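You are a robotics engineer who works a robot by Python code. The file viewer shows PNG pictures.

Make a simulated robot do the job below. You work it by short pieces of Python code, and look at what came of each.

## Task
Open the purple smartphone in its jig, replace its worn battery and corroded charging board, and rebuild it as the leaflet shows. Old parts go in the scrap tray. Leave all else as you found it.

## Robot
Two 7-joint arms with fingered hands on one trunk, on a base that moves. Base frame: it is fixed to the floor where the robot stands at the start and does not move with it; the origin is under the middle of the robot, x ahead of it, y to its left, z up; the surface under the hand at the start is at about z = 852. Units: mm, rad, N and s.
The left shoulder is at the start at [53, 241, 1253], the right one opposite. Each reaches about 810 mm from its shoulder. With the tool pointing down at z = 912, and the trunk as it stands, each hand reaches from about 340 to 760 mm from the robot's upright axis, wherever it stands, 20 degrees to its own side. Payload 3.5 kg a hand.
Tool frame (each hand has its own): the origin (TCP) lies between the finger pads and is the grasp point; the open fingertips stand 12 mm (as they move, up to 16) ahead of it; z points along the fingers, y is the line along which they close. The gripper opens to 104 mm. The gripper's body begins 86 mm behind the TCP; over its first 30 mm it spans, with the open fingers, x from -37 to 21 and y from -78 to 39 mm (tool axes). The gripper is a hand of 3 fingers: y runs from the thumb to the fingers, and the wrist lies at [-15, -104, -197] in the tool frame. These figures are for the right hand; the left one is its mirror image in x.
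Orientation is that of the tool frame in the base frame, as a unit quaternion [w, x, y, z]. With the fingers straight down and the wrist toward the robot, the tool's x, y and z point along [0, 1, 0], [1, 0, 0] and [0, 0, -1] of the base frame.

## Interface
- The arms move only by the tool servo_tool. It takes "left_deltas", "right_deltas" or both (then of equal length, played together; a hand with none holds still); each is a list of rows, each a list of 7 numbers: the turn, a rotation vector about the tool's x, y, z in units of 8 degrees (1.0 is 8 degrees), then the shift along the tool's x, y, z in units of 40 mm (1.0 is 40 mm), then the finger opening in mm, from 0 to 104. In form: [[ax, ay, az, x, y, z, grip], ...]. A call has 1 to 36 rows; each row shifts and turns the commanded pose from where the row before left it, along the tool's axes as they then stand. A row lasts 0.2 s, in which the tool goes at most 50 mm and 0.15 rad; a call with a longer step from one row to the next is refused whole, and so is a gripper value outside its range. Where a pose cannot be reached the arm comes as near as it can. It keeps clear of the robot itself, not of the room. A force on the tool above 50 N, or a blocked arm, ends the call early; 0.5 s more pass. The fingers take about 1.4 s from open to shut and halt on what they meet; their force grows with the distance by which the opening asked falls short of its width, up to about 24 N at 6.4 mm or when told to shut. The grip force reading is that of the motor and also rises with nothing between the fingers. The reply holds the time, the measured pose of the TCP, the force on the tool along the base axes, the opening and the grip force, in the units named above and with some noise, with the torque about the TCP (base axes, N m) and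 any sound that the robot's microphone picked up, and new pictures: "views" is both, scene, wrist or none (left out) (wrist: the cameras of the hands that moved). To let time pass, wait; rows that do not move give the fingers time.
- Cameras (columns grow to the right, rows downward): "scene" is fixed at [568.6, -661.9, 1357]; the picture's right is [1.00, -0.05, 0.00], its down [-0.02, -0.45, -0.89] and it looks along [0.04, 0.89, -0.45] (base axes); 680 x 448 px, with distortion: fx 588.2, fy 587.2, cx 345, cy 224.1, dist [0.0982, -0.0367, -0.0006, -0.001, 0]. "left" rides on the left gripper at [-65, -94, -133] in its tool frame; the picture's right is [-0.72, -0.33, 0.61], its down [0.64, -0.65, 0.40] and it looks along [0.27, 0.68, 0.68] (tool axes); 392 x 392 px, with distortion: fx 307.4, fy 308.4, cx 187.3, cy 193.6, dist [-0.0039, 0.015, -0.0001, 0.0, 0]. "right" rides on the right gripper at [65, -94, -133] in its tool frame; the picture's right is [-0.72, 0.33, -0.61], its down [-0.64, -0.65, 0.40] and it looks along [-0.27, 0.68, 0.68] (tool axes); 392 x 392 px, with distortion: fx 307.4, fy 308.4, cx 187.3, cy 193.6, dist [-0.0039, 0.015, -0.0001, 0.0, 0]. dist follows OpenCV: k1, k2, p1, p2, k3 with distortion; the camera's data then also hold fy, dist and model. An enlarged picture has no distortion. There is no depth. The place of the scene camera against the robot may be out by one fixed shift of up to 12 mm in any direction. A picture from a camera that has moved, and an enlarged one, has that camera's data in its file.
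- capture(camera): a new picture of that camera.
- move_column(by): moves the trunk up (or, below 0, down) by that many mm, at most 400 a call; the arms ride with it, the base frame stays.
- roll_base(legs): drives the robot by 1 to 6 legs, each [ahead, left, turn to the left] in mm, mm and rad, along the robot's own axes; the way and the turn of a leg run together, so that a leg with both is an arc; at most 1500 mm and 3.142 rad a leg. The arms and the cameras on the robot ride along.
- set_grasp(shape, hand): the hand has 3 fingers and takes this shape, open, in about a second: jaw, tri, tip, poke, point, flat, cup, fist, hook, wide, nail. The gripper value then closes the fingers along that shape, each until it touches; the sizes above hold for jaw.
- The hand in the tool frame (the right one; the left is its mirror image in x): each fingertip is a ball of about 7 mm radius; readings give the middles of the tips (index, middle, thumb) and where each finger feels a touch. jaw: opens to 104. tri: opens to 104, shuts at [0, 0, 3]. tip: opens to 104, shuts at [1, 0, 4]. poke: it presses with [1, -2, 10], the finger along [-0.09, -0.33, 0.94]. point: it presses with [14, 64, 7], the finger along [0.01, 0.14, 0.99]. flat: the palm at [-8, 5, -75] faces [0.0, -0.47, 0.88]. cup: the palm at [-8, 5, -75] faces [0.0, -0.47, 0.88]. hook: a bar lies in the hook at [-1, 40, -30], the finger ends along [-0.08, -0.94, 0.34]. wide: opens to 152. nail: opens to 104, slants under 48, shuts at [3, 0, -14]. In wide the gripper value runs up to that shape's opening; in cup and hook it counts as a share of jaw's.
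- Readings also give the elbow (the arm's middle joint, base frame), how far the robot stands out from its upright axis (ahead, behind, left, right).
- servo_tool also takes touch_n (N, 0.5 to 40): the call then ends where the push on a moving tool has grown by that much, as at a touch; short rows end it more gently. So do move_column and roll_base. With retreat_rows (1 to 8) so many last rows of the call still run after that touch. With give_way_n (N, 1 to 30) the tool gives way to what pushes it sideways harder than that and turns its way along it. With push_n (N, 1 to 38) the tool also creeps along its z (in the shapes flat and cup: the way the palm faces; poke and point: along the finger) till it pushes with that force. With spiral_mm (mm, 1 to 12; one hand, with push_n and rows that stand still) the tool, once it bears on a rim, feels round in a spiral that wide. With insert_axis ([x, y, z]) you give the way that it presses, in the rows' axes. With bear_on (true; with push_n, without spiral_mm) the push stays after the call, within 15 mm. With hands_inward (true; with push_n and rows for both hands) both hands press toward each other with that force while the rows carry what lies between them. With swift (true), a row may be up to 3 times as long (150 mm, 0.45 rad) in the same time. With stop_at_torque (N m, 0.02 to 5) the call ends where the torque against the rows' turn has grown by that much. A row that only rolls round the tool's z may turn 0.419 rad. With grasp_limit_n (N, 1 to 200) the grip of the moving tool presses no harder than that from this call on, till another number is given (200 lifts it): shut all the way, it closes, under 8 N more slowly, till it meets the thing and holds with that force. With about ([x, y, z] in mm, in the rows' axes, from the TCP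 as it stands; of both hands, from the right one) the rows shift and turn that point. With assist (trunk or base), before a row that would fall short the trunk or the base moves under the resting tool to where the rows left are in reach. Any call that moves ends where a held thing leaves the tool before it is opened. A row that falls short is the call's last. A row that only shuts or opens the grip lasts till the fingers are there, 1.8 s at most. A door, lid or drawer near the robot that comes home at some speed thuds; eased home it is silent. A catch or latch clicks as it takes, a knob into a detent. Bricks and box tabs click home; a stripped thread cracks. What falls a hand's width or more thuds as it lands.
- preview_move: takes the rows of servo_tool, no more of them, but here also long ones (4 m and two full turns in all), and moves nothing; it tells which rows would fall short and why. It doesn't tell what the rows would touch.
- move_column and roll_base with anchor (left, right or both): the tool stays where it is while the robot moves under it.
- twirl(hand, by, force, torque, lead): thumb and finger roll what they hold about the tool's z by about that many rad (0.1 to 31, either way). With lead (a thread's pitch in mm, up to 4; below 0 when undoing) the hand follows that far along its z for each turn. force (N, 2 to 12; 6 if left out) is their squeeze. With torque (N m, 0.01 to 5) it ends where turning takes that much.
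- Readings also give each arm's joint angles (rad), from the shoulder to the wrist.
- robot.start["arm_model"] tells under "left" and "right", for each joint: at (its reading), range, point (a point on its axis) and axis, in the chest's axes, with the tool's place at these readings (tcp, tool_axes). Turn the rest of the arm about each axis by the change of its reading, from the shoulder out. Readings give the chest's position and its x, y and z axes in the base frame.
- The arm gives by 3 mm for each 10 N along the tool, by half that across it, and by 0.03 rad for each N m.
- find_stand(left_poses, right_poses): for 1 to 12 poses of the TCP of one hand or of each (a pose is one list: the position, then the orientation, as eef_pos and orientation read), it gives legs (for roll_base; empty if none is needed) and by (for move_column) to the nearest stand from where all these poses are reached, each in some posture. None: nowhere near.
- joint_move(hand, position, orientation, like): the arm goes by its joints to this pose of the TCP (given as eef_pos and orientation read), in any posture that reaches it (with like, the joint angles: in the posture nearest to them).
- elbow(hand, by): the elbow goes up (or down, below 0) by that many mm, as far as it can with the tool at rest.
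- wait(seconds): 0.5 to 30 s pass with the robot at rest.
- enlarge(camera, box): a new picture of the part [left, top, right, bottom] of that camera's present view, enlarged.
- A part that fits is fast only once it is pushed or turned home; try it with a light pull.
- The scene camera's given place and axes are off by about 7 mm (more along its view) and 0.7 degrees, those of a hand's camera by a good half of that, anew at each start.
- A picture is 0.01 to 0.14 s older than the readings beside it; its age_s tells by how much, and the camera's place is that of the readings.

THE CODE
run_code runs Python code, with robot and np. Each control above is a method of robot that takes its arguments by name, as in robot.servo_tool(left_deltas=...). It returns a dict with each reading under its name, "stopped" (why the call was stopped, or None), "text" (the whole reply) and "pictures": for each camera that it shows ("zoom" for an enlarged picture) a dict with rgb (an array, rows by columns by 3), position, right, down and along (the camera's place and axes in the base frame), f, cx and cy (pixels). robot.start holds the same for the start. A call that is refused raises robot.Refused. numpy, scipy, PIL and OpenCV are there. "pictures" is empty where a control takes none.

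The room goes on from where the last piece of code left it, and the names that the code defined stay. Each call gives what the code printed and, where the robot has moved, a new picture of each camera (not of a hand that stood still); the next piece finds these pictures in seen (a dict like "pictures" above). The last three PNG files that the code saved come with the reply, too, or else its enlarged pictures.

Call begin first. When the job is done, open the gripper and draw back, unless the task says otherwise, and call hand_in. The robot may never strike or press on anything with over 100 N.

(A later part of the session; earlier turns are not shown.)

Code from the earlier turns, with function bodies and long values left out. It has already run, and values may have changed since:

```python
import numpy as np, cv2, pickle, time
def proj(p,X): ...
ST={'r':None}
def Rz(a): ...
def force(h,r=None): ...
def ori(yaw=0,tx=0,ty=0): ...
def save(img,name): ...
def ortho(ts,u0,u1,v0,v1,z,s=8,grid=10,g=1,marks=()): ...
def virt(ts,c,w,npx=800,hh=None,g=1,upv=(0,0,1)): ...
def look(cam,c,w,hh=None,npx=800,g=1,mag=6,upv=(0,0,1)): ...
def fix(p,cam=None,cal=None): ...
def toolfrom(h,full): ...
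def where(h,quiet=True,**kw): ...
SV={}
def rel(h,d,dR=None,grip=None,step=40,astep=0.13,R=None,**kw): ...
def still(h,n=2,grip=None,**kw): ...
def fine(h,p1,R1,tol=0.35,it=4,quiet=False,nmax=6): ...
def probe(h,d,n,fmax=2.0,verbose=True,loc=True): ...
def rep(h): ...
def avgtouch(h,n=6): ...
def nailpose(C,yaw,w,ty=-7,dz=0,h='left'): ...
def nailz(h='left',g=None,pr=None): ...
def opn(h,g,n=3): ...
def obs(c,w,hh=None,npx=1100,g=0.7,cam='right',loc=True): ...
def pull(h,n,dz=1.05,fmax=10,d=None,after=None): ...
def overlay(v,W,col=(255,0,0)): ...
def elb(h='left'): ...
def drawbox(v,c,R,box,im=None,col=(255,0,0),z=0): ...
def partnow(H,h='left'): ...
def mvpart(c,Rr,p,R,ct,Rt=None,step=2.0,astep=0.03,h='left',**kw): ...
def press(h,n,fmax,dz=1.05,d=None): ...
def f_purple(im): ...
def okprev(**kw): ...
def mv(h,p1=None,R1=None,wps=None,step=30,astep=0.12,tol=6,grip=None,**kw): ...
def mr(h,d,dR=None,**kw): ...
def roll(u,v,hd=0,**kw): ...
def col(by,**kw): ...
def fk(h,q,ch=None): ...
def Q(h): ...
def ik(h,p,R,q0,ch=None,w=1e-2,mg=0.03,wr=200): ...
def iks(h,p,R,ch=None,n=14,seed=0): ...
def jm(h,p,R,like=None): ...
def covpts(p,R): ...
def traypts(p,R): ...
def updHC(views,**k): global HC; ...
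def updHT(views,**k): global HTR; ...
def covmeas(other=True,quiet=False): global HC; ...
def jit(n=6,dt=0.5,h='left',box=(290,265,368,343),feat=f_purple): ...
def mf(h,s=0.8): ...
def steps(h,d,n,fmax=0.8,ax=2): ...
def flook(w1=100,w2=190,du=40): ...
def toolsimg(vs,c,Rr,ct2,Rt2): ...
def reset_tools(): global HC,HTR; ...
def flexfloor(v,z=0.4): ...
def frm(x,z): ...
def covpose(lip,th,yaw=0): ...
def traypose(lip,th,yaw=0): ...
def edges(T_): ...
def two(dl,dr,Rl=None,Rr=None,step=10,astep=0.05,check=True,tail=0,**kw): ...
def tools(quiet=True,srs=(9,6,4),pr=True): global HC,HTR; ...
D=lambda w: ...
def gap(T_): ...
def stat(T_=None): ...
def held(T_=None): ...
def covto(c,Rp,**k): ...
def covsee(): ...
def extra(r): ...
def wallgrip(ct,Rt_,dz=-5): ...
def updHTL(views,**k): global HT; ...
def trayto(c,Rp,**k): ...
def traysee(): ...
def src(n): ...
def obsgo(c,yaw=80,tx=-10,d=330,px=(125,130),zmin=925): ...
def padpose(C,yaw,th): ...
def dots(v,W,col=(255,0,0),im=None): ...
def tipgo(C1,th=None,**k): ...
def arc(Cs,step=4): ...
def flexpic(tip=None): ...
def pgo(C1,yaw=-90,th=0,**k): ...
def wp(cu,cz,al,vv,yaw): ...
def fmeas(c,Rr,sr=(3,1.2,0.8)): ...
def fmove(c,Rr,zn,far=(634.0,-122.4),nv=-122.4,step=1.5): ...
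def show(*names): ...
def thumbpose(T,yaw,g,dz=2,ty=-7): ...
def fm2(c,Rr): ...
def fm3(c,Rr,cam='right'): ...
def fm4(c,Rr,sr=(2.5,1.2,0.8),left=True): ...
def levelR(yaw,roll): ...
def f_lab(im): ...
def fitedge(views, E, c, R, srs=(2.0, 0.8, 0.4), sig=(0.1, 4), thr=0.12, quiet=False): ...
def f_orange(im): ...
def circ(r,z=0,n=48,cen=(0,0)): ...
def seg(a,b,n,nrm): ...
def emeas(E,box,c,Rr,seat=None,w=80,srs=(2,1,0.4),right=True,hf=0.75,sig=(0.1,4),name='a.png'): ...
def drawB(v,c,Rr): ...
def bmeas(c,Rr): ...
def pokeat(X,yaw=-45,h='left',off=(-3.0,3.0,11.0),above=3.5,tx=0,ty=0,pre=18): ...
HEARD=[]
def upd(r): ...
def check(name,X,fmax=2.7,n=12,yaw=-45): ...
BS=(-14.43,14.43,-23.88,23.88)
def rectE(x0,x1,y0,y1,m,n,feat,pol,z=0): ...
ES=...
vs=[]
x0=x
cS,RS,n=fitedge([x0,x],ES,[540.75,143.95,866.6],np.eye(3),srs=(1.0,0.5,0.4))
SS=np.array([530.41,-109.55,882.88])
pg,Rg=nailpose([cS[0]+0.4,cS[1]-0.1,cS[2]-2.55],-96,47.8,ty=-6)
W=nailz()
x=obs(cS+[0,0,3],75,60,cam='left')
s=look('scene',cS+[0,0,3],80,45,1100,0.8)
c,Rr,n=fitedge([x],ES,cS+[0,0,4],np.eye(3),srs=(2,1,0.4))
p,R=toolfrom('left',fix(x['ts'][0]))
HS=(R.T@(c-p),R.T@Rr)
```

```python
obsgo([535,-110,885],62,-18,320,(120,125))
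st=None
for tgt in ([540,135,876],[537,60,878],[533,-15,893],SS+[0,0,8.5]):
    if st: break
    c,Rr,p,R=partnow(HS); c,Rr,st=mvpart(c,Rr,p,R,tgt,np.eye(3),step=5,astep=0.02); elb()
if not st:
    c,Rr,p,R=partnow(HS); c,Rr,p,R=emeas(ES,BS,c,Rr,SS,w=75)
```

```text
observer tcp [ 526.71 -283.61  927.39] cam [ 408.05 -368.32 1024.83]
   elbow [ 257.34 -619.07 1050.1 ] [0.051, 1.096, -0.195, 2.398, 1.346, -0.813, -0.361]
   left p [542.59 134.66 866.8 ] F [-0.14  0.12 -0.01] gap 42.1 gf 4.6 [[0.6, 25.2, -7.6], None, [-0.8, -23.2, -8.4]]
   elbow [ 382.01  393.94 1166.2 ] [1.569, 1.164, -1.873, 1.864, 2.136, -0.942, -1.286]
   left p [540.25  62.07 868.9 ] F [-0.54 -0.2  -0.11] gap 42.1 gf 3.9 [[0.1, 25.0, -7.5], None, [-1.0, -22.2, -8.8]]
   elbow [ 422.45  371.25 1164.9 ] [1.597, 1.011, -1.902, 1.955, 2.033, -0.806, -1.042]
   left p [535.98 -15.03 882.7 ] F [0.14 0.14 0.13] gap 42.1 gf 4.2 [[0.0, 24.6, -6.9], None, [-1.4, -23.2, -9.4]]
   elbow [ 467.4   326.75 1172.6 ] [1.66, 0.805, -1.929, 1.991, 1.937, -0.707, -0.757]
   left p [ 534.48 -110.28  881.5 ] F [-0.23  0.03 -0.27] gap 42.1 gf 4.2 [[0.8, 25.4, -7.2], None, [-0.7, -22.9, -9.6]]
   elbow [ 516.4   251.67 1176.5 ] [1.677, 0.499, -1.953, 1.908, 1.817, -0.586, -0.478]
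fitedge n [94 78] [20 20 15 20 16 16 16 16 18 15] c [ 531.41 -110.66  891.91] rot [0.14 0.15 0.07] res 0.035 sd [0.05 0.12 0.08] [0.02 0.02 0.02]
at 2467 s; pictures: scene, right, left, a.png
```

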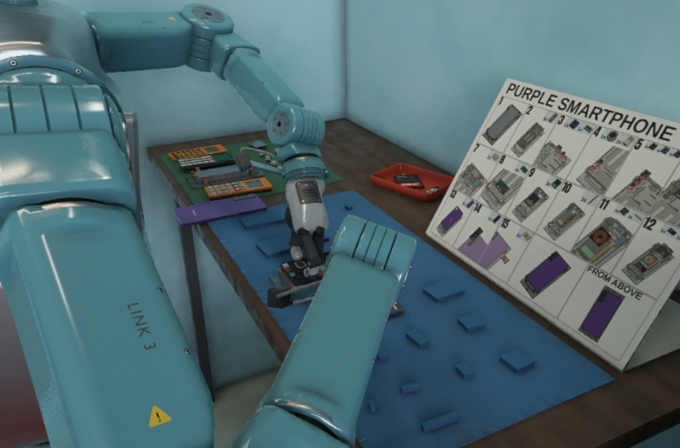

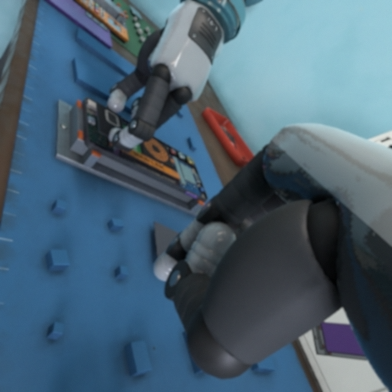

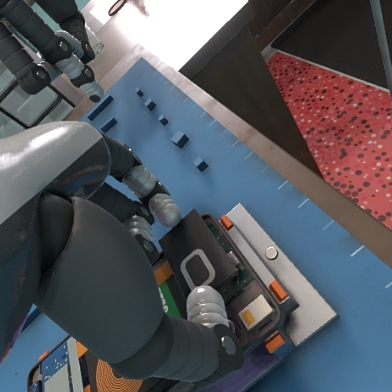

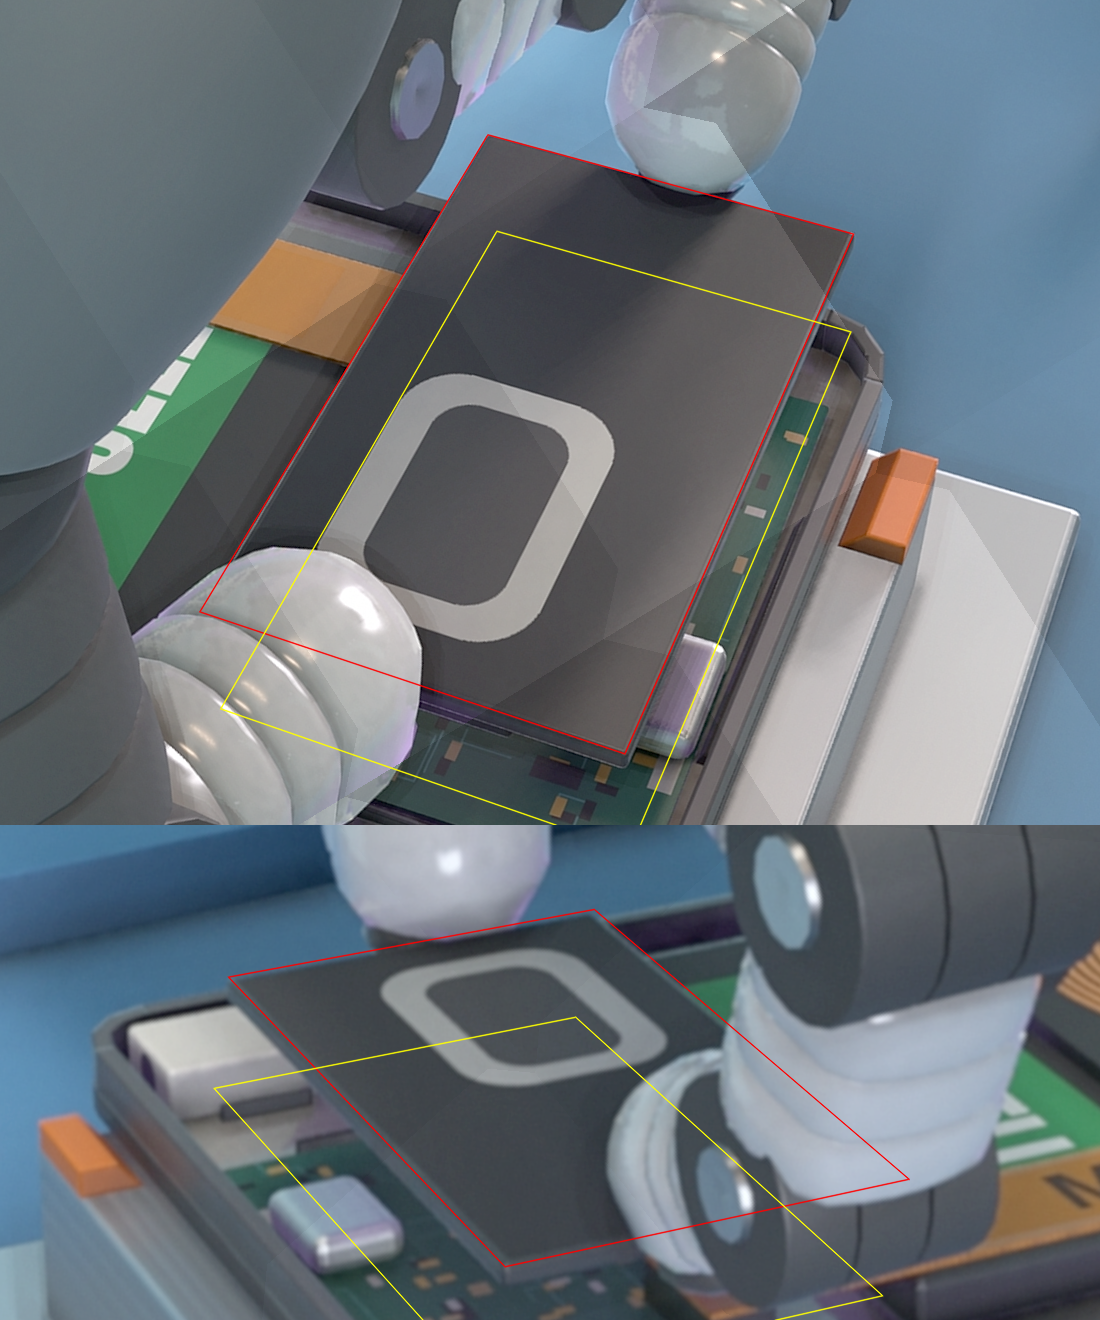

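```python
c,Rr,st=mvpart(c,Rr,p,R,SS+[0,0,5],np.eye(3),step=2); c,Rr,p,R=emeas(ES,BS,c,Rr,SS,w=75)
c,Rr,st=mvpart(c,Rr,p,R,SS+[0,0,2.3],np.eye(3),step=1.5); c,Rr,p,R=emeas(ES,BS,c,Rr,SS,w=75); nailz(pr=(p,R))
if np.abs((c-SS)[:2]).max()<0.9 and abs(force('left')[2])<0.8:
    d=(SS-c)/2.2; print(press('left',5,2.2,d=[d[0]*0.7,d[1]*0.7,-1.05])); c,Rr,p,R=emeas(ES,BS,SS+[0,0,0.3],np.eye(3),SS,w=75); nailz(pr=(p,R))
```

```text
left p [ 533.41 -109.47  878.1 ] F [ 0.16 -0.07  0.47] gap 42.1 gf 4.5 [[1.4, 24.7, -7.3], None, [-1.6, -22.6, -8.7]]
fitedge n [95 80] [20 20 15 20 16 16 16 16 21 15] c [ 530.4  -110.11  888.05] rot [0.17 0.2  0.11] res 0.04 sd [0.05 0.11 0.09] [0.02 0.02 0.01]
   left p [ 533.01 -108.19  874.3 ] F [-0.34 -0.42 -0.42] gap 42.1 gf 4.7 [[1.1, 25.8, -7.2], None, [-1.3, -23.3, -9.0]]
fitedge n [94 81] [20 20 15 20 16 16 16 16 20 16] c [ 530.89 -109.24  884.39] rot [-0.14 -0.36  0.13] res 0.035 sd [0.05 0.12 0.07] [0.01 0.02 0.02]
  nails idx [ 525.01 -131.64  883.51] [ 533.4  -132.11  884.24] th [537.25 -85.23 881.33] [529.01 -83.9  882.42]
   left p [ 532.38 -108.12  874.1 ] F [0.01 0.26 0.11] gap 42.1 gf 4.5 [[0.2, 24.5, -6.8], None, [-0.4, -23.2, -8.9]]
  !! 2471.5 heard: snap
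  >> heard: snap
   left p [ 532.38 -108.12  873.5 ] F [ 0.57 -1.42  0.91] gap 41.9 gf 4.0 [[1.2, 24.5, -6.5], None, [-1.7, -23.0, -9.9]]
heard
fitedge n [89 80] [20 20 15 20 16 16 16 16 20 10] c [ 530.32 -109.52  882.86] rot [ 0.27 -0.31  0.04] res 0.036 sd [0.06 0.12 0.08] [0.02 0.02 0.02]
  nails idx [ 524.42 -131.56  881.89] [ 532.81 -132.02  882.62] th [536.61 -85.34 879.7 ] [528.37 -84.01 880.78]
at 2472 s; pictures: scene, left, a.png
```

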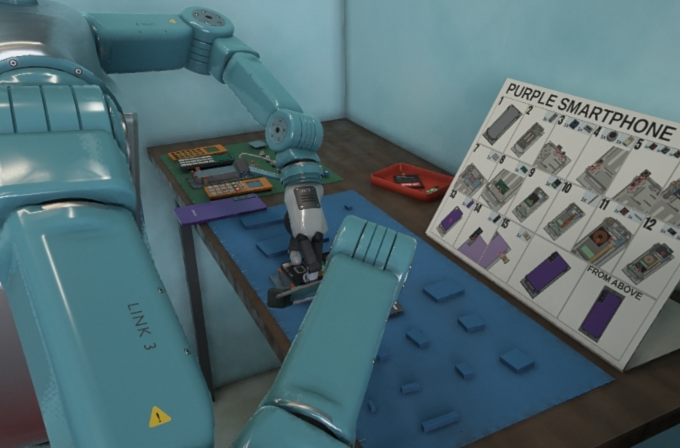

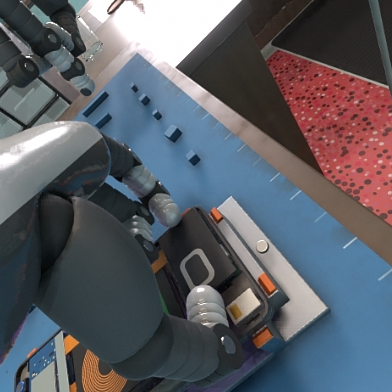

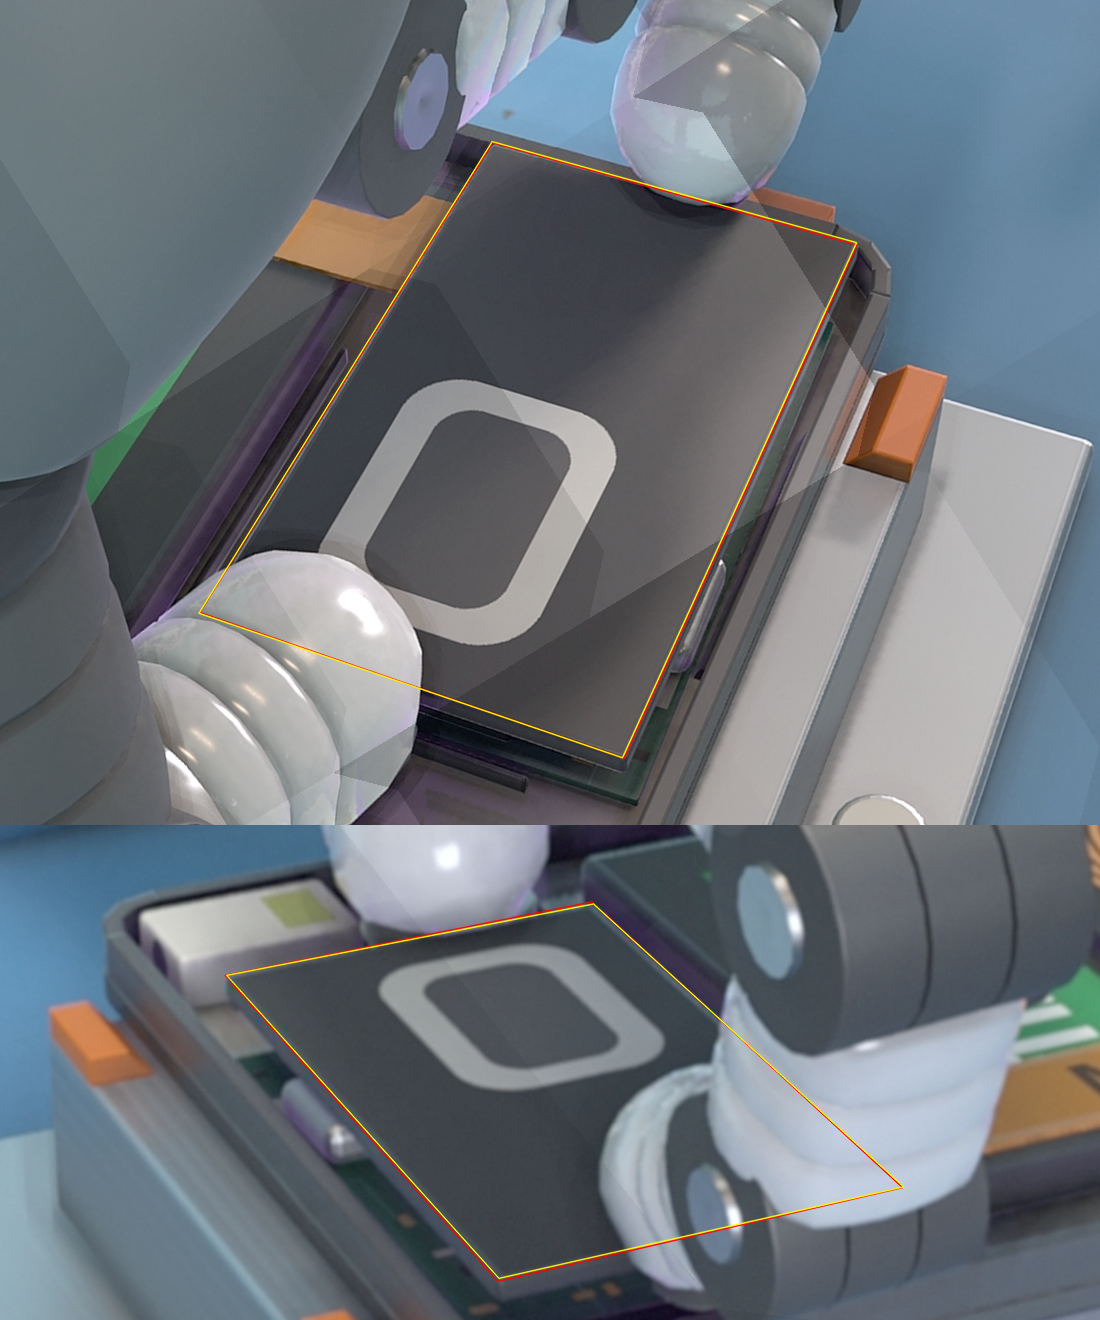

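```python
r=still('left',3,grip=46.5); rep('left'); W=nailz()
pull('left',4,fmax=1.0); rel('left',[0,0,6],step=2); rep('left'); mr('left',[0,0,25],step=10)
c,Rr,p,R=emeas(ES,BS,SS,np.eye(3),SS,w=75); print(HEARD)
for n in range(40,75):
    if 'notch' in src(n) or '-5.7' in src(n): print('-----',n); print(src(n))
```

```text
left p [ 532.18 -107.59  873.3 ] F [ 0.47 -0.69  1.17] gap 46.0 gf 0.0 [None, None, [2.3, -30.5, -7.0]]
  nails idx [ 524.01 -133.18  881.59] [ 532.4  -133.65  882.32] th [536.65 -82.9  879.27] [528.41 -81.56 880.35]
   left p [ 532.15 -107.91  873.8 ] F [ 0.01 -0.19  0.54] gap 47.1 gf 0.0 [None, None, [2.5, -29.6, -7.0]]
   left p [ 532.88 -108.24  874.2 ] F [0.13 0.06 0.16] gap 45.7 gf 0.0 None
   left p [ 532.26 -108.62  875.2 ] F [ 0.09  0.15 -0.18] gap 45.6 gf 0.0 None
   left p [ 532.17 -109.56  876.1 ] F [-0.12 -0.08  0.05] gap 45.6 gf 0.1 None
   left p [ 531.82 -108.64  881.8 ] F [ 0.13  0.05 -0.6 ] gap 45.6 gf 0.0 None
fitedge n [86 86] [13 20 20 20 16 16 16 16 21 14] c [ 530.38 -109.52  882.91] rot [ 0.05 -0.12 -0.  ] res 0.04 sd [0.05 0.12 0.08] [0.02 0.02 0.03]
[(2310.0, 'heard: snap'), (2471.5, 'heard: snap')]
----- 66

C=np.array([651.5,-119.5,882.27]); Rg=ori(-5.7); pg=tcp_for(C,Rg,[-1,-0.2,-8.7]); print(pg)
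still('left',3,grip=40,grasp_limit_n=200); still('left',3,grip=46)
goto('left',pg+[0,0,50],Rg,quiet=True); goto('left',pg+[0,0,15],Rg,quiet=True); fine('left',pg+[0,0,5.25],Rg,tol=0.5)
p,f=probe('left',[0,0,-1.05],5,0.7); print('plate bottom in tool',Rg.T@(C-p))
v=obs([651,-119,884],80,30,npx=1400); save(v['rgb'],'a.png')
at 2479 s; pictures: scene, left, a.png
```

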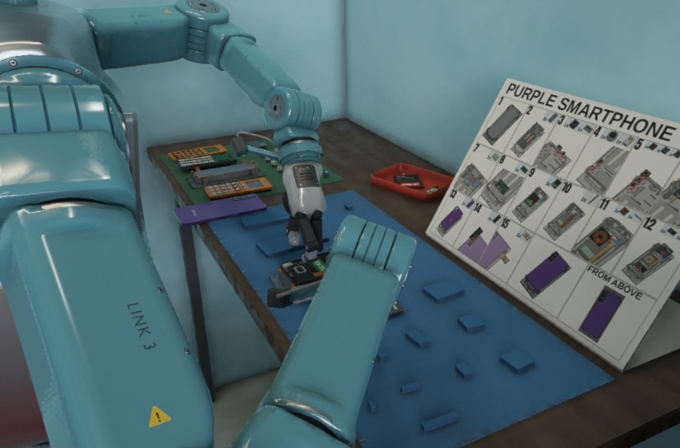

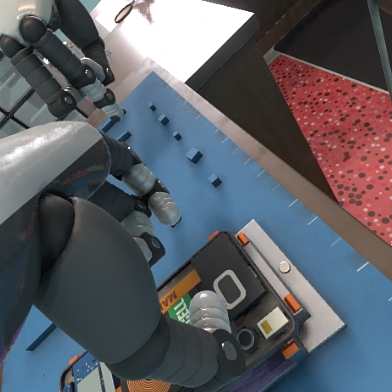

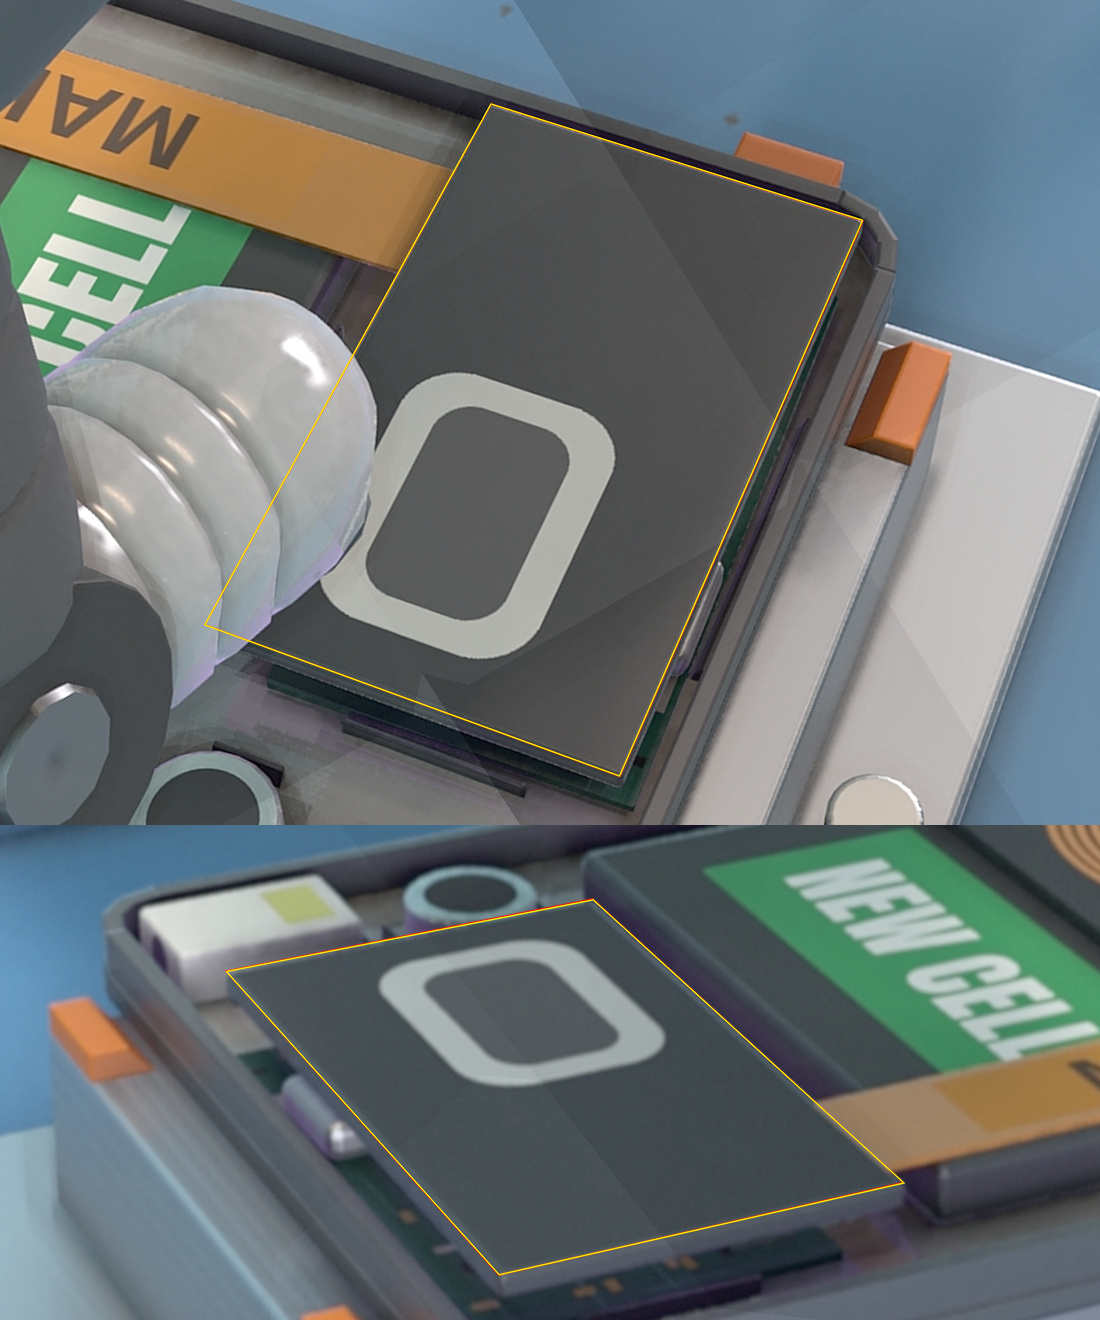

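```python
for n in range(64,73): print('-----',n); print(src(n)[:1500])
mr('left',[0,0,25],step=15)
obsgo([614,-216,863],85,-22,300,(120,125),zmin=900)
v=obs([614,-216,860],80,45,npx=1300); save(v['rgb'],'a.png')
```

```text
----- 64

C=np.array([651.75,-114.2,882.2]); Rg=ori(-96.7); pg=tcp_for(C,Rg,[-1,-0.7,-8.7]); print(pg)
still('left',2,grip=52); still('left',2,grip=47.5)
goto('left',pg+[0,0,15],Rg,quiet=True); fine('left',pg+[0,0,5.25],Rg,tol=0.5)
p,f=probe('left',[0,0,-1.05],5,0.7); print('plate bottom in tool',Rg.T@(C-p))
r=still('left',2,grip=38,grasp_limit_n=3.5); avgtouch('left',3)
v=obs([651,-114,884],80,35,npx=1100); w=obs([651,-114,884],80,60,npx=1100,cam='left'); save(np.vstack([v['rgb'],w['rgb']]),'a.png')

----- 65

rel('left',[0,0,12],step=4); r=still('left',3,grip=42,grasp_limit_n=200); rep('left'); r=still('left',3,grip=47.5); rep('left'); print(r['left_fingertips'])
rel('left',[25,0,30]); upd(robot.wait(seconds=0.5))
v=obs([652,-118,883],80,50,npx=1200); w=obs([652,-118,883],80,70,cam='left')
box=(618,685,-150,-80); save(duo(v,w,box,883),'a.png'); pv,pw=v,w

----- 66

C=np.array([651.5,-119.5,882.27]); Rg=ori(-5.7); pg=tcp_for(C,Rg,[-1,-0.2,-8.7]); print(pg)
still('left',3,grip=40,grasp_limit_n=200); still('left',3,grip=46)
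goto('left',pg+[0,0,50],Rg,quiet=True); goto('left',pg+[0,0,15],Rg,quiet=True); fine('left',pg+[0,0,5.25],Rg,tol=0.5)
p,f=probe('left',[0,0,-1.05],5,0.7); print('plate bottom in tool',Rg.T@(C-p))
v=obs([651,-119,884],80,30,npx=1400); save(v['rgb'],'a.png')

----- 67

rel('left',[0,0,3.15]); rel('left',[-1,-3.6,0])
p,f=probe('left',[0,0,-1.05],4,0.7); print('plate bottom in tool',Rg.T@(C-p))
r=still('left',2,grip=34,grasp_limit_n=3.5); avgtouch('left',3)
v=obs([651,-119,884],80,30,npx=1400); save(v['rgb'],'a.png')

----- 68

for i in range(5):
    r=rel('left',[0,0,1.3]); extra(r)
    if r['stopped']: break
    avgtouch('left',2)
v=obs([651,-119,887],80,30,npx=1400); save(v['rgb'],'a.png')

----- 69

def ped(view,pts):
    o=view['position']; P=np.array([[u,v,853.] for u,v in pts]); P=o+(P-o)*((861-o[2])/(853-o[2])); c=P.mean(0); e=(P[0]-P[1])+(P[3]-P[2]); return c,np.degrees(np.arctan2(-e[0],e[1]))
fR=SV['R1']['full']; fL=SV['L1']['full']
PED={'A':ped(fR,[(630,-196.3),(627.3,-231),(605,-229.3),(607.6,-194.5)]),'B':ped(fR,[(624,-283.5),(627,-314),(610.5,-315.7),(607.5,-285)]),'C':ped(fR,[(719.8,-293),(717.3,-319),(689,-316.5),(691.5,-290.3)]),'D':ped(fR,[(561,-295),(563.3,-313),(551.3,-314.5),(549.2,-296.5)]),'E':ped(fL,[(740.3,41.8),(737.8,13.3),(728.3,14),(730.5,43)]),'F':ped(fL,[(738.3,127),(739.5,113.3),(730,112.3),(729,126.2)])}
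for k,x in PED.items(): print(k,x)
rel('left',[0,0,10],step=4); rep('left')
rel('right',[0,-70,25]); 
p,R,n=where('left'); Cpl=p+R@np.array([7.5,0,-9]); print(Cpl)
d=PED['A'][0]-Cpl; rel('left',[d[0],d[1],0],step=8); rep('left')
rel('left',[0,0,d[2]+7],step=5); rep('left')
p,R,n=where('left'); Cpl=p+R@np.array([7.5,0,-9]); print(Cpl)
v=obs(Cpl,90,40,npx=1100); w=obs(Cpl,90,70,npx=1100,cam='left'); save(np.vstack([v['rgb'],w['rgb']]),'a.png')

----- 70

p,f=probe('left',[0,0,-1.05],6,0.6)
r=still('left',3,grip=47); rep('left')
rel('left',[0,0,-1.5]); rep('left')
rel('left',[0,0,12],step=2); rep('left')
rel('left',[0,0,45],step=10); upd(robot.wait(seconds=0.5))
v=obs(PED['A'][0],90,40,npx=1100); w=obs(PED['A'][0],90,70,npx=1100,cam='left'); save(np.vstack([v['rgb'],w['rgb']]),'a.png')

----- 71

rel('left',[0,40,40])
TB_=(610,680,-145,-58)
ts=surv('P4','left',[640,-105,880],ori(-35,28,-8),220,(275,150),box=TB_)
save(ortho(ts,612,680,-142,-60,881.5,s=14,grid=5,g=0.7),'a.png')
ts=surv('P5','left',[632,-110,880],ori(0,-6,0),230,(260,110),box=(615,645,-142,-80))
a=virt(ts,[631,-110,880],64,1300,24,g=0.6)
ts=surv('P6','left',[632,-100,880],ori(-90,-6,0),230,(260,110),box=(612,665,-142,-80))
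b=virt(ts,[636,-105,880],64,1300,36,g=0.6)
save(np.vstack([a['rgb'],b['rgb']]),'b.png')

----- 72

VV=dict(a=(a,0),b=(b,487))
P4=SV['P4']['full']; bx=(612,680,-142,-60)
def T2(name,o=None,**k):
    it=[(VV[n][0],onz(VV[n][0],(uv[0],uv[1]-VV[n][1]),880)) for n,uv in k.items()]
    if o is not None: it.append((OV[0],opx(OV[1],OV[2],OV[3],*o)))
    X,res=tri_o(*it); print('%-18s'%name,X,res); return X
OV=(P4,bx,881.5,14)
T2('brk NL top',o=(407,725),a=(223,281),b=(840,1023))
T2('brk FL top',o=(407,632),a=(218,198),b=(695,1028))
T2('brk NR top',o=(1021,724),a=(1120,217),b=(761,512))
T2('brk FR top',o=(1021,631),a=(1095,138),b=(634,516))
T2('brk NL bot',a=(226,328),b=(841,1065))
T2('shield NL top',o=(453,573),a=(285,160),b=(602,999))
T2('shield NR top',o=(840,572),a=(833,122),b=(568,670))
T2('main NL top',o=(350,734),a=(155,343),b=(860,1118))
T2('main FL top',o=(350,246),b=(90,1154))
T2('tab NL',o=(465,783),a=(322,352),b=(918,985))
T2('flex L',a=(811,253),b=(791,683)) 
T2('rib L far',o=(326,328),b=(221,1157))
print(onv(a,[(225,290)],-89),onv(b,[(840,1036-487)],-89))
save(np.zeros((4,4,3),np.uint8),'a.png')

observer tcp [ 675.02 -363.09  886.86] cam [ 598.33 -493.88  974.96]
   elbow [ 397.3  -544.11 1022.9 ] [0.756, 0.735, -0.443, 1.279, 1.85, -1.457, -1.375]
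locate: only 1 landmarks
at 2482 s; pictures: scene, right, left, a.png
```

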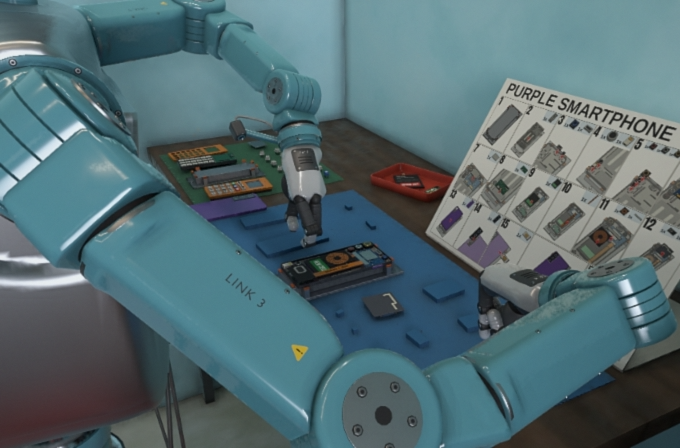

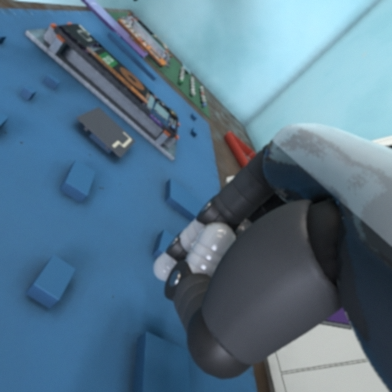

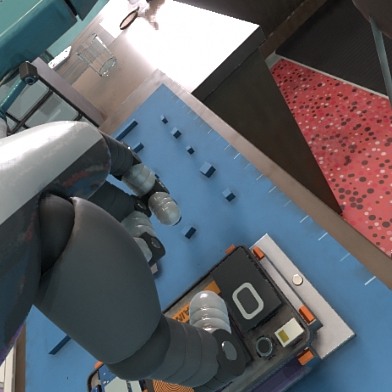

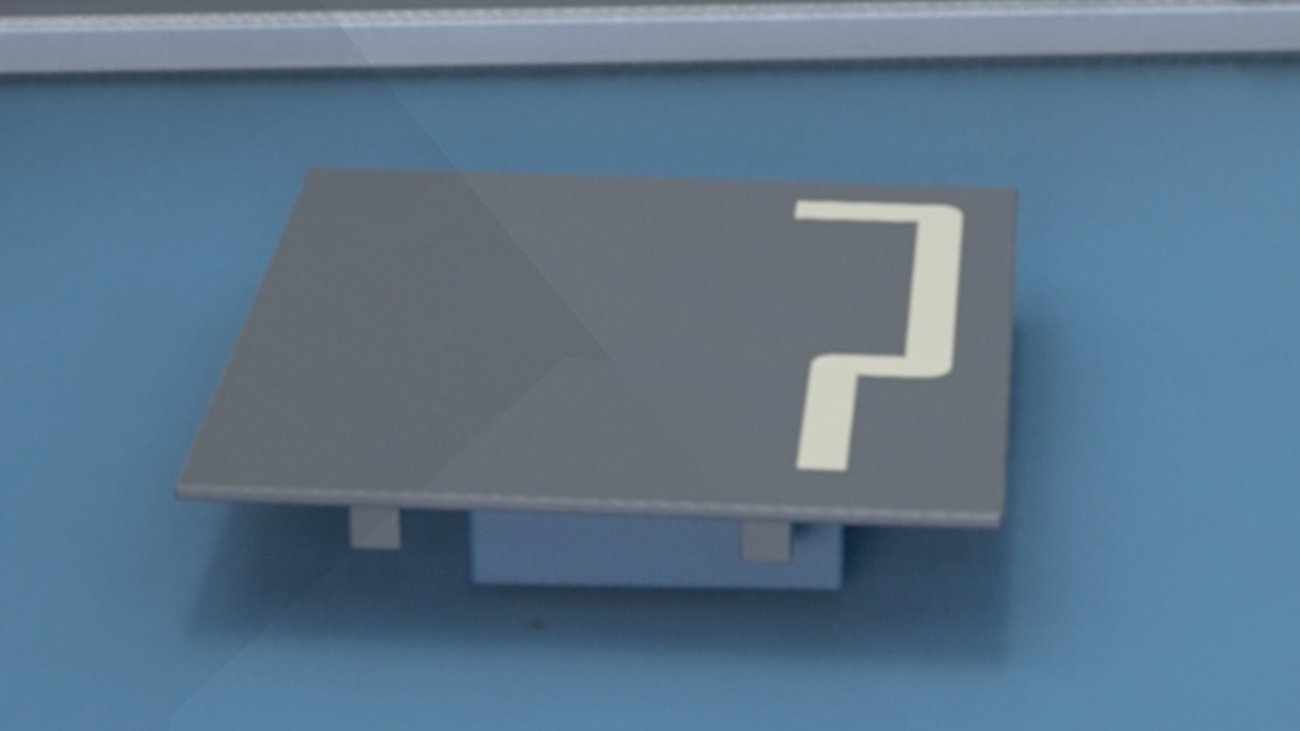

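```python
SA=np.array([650.78,-110.75,882.8]); BA=(-23.62,23.62,-25.45,25.45)
def L_(u,v): return [u-SA[0],v-SA[1],0]
def S_(a,b,n,nr,pol=1): return (*seg(L_(*a),L_(*b),n,nr),f_lab,pol)
EA=[S_((671.3,-92),(671.3,-115),12,[1,0,0]),S_((668.6,-93),(668.6,-114),12,[-1,0,0]),S_((661,-89.5),(669,-89.5),8,[0,1,0]),S_((661,-92.2),(668,-92.2),8,[0,-1,0]),
    S_((665.7,-118),(665.7,-130.5),10,[1,0,0]),S_((663,-117),(663,-130.5),10,[-1,0,0]),S_((665,-114.6),(668,-114.6),4,[0,1,0]),S_((666.3,-117.4),(669.3,-117.4),4,[0,-1,0]),S_((663.5,-131.1),(665.2,-131.1),3,[0,-1,0]),S_((660.5,-90),(660.5,-91.7),3,[-1,0,0])]
def calibE(E,views,c,R=np.eye(3),sr=0.7):
    out=[]
    for Qs,Ns,feat,pol in E:
        offs=[]
        for v in views:
            F=feat(v['rgb']); s=np.arange(-sr-0.3,sr+0.301,0.05)
            for q,n in zip(Qs,Ns):
                xy=proj(v,(q+s[:,None]*n)@R.T+c).astype(np.float32); pr=cv2.remap(F,xy[None,:,0],xy[None,:,1],cv2.INTER_LINEAR)[0]; g=pol*(pr[:-6]-pr[6:]).mean(1); i=int(np.argmax(g))
                if g[i]>0.1: offs.append(s[i+3])
        o=np.mean(offs); print('%.2f±%.2f'%(o,np.std(offs)),end='  '); out.append((Qs+o*Ns,Ns,feat,pol))
    print(); return out
vs=[virt(SV[k]['ts'],SA,80,1100,70,0.7) for k in ('P1','P2','P3')]
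EA=calibE(EA,vs,SA)
EA+=[(*seg([23.62,-24,0],[23.62,24,0],14,[1,0,0]),f_lab,0),(*seg([-23.62,-24,-0.3],[-23.62,24,-0.3],14,[-1,0,0]),f_lab,0),(*seg([-22,25.45,0],[22,25.45,0],14,[0,1,0]),f_lab,0),(*seg([-22,-25.45,-0.3],[22,-25.45,-0.3],14,[0,-1,0]),f_lab,0)]
print(fitedge(vs,EA,SA,np.eye(3),srs=(0.6,0.4))[0]); im0=drawbox(vs[0],SA,np.eye(3),BA)
obsgo([614,-216,863],85,-15,340,(120,125),zmin=915)
mv('left',wps=[([570,-150,935],ori(-50,0,-3)),([614,-222,915],ori(-13.7))],step=25); elb(); upd(robot.wait(seconds=0.5))
x=obs([614,-216,861.7],85,75,cam='left')
save(np.hstack([ortho(x['ts'],580,650,-252,-182,861.7,s=12,grid=5,g=0.7),cv2.resize(im0,(960,840))]),'a.png')
```

```text
-0.35±0.08  0.48±0.10  0.07±0.03  0.07±0.04  -0.30±0.03  0.48±0.06  0.14±0.03  -0.10±0.01  -0.16±0.03  0.44±0.09  
fitedge n [129 113 114] [35 36 24 24 30 30 12 12  9  9 21 42 39 33] c [ 650.8  -110.79  882.79] rot [-0.05  0.01  0.04] res 0.044 sd [0.03 0.03 0.03] [0.01 0.01 0.01]
[ 650.8  -110.79  882.79]
observer tcp [ 673.46 -394.11  923.23] cam [ 597.8  -513.19 1027.37]
   elbow [ 397.02 -562.43 1045.9 ] [0.826, 0.819, -0.452, 1.351, 1.81, -1.524, -1.274]
   elbow [ 538.47   88.45 1182.3 ] [1.698, -0.051, -1.831, 1.712, 0.86, -1.337, 1.691]
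at 2487 s; pictures: scene, right, left, a.png
```

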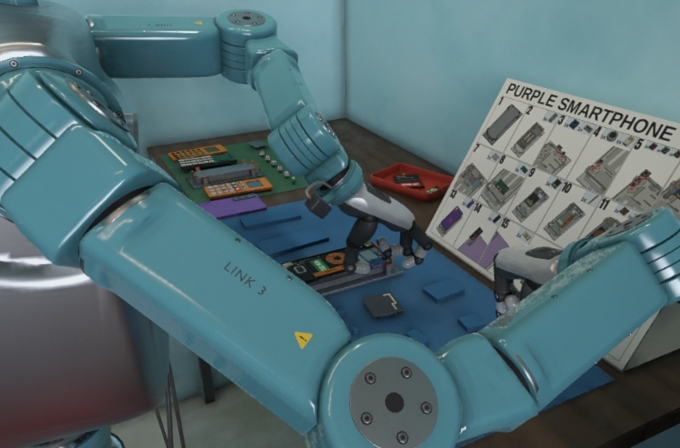

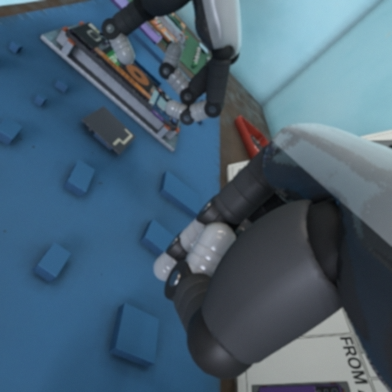

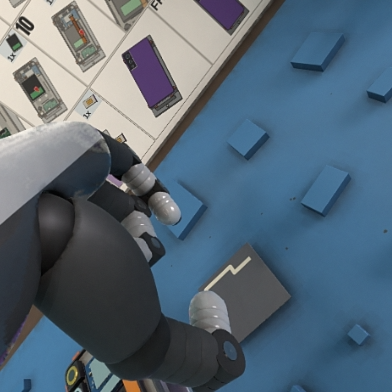

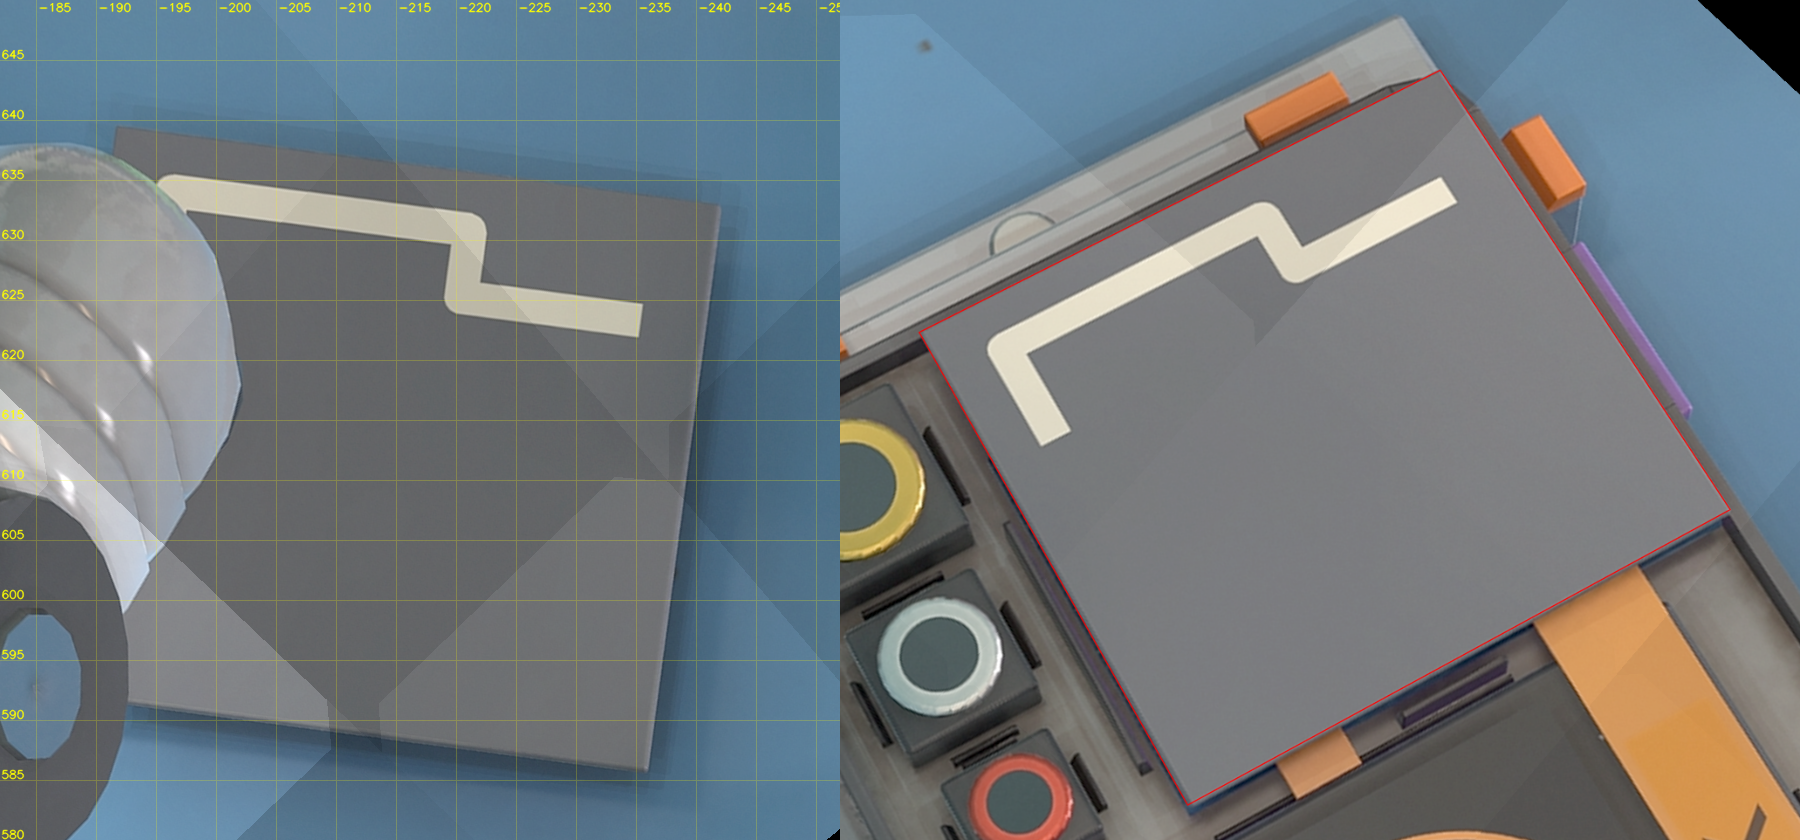

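```python
cA,RA,p,R=emeas(EA,BA,np.array([612.7,-213.8,861.7]),Rz(-7.4),w=85,srs=(1.2,0.6,0.4),name='b.png')
yA=np.degrees(np.arctan2(RA[1,0],RA[0,0])); CA=cA+Rz(yA)@[0,-8.0,-0.7]; Rg=ori(yA-5.7); pg=CA-Rg@np.array([-1,-0.2,-8.9])
opn('left',46); mv('left',pg+[0,0,15],Rg,step=15); p,R=fine('left',pg+[0,0,5.25],Rg,tol=0.5)
p,f=probe('left',[0,0,-1.05],int(round((p[2]-pg[2])/1.05)),0.7); p,R,n=where('left'); print('plate bottom in tool',R.T@(CA-p)); W=nailz()
print((W-cA)@RA)
v=obs(cA,80,30,npx=1400); save(overlay(v,W),'a.png')
```

```text
locate: only 0 landmarks
fitedge n [84 41] [22 21  0  1 16 18  4  4  3  0  7 12  2 15] c [ 612.43 -213.83  862.14] rot [-0.06 -0.89 -7.45] res 0.035 sd [0.11 0.09 0.04] [0.01 0.02 0.04]
 fine left n 4 e [ -0.09  -0.98 -10.32] er [-0.04 -0.05 -0.12]
 fine left n 4 e [-0.48  0.38  0.17] er [-0.08 -0.07 -0.2 ]
   0 [ 612.22 -221.18  856.95] F [-0.5  -0.07  0.16] gap 45.3 None
   1 [ 612.25 -221.23  855.83] F [-0.43 -0.07 -0.1 ] gap 45.3 None
   2 [ 612.27 -221.28  854.87] F [-0.09  0.03 -0.04] gap 45.3 None
   3 [ 612.18 -221.31  853.89] F [-0.31  0.26 -0.29] gap 45.3 None
   4 [ 612.1  -221.34  852.97] F [-0.22 -0.12  0.14] gap 45.3 None
plate bottom in tool [-0.57 -0.56 -8.37]
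  nails idx [ 635.66 -231.68  860.19] [ 637.14 -223.5   861.65] th [ 587.87 -213.29  860.69] [ 585.6  -221.39  861.08]
[[ 25.32 -14.69  -2.34]
 [ 25.75  -6.39  -0.89]
 [-24.44  -2.65  -1.08]
 [-25.64 -10.98  -0.67]]
locate: only 0 landmarks
at 2496 s; pictures: scene, left, b.png, a.png
```

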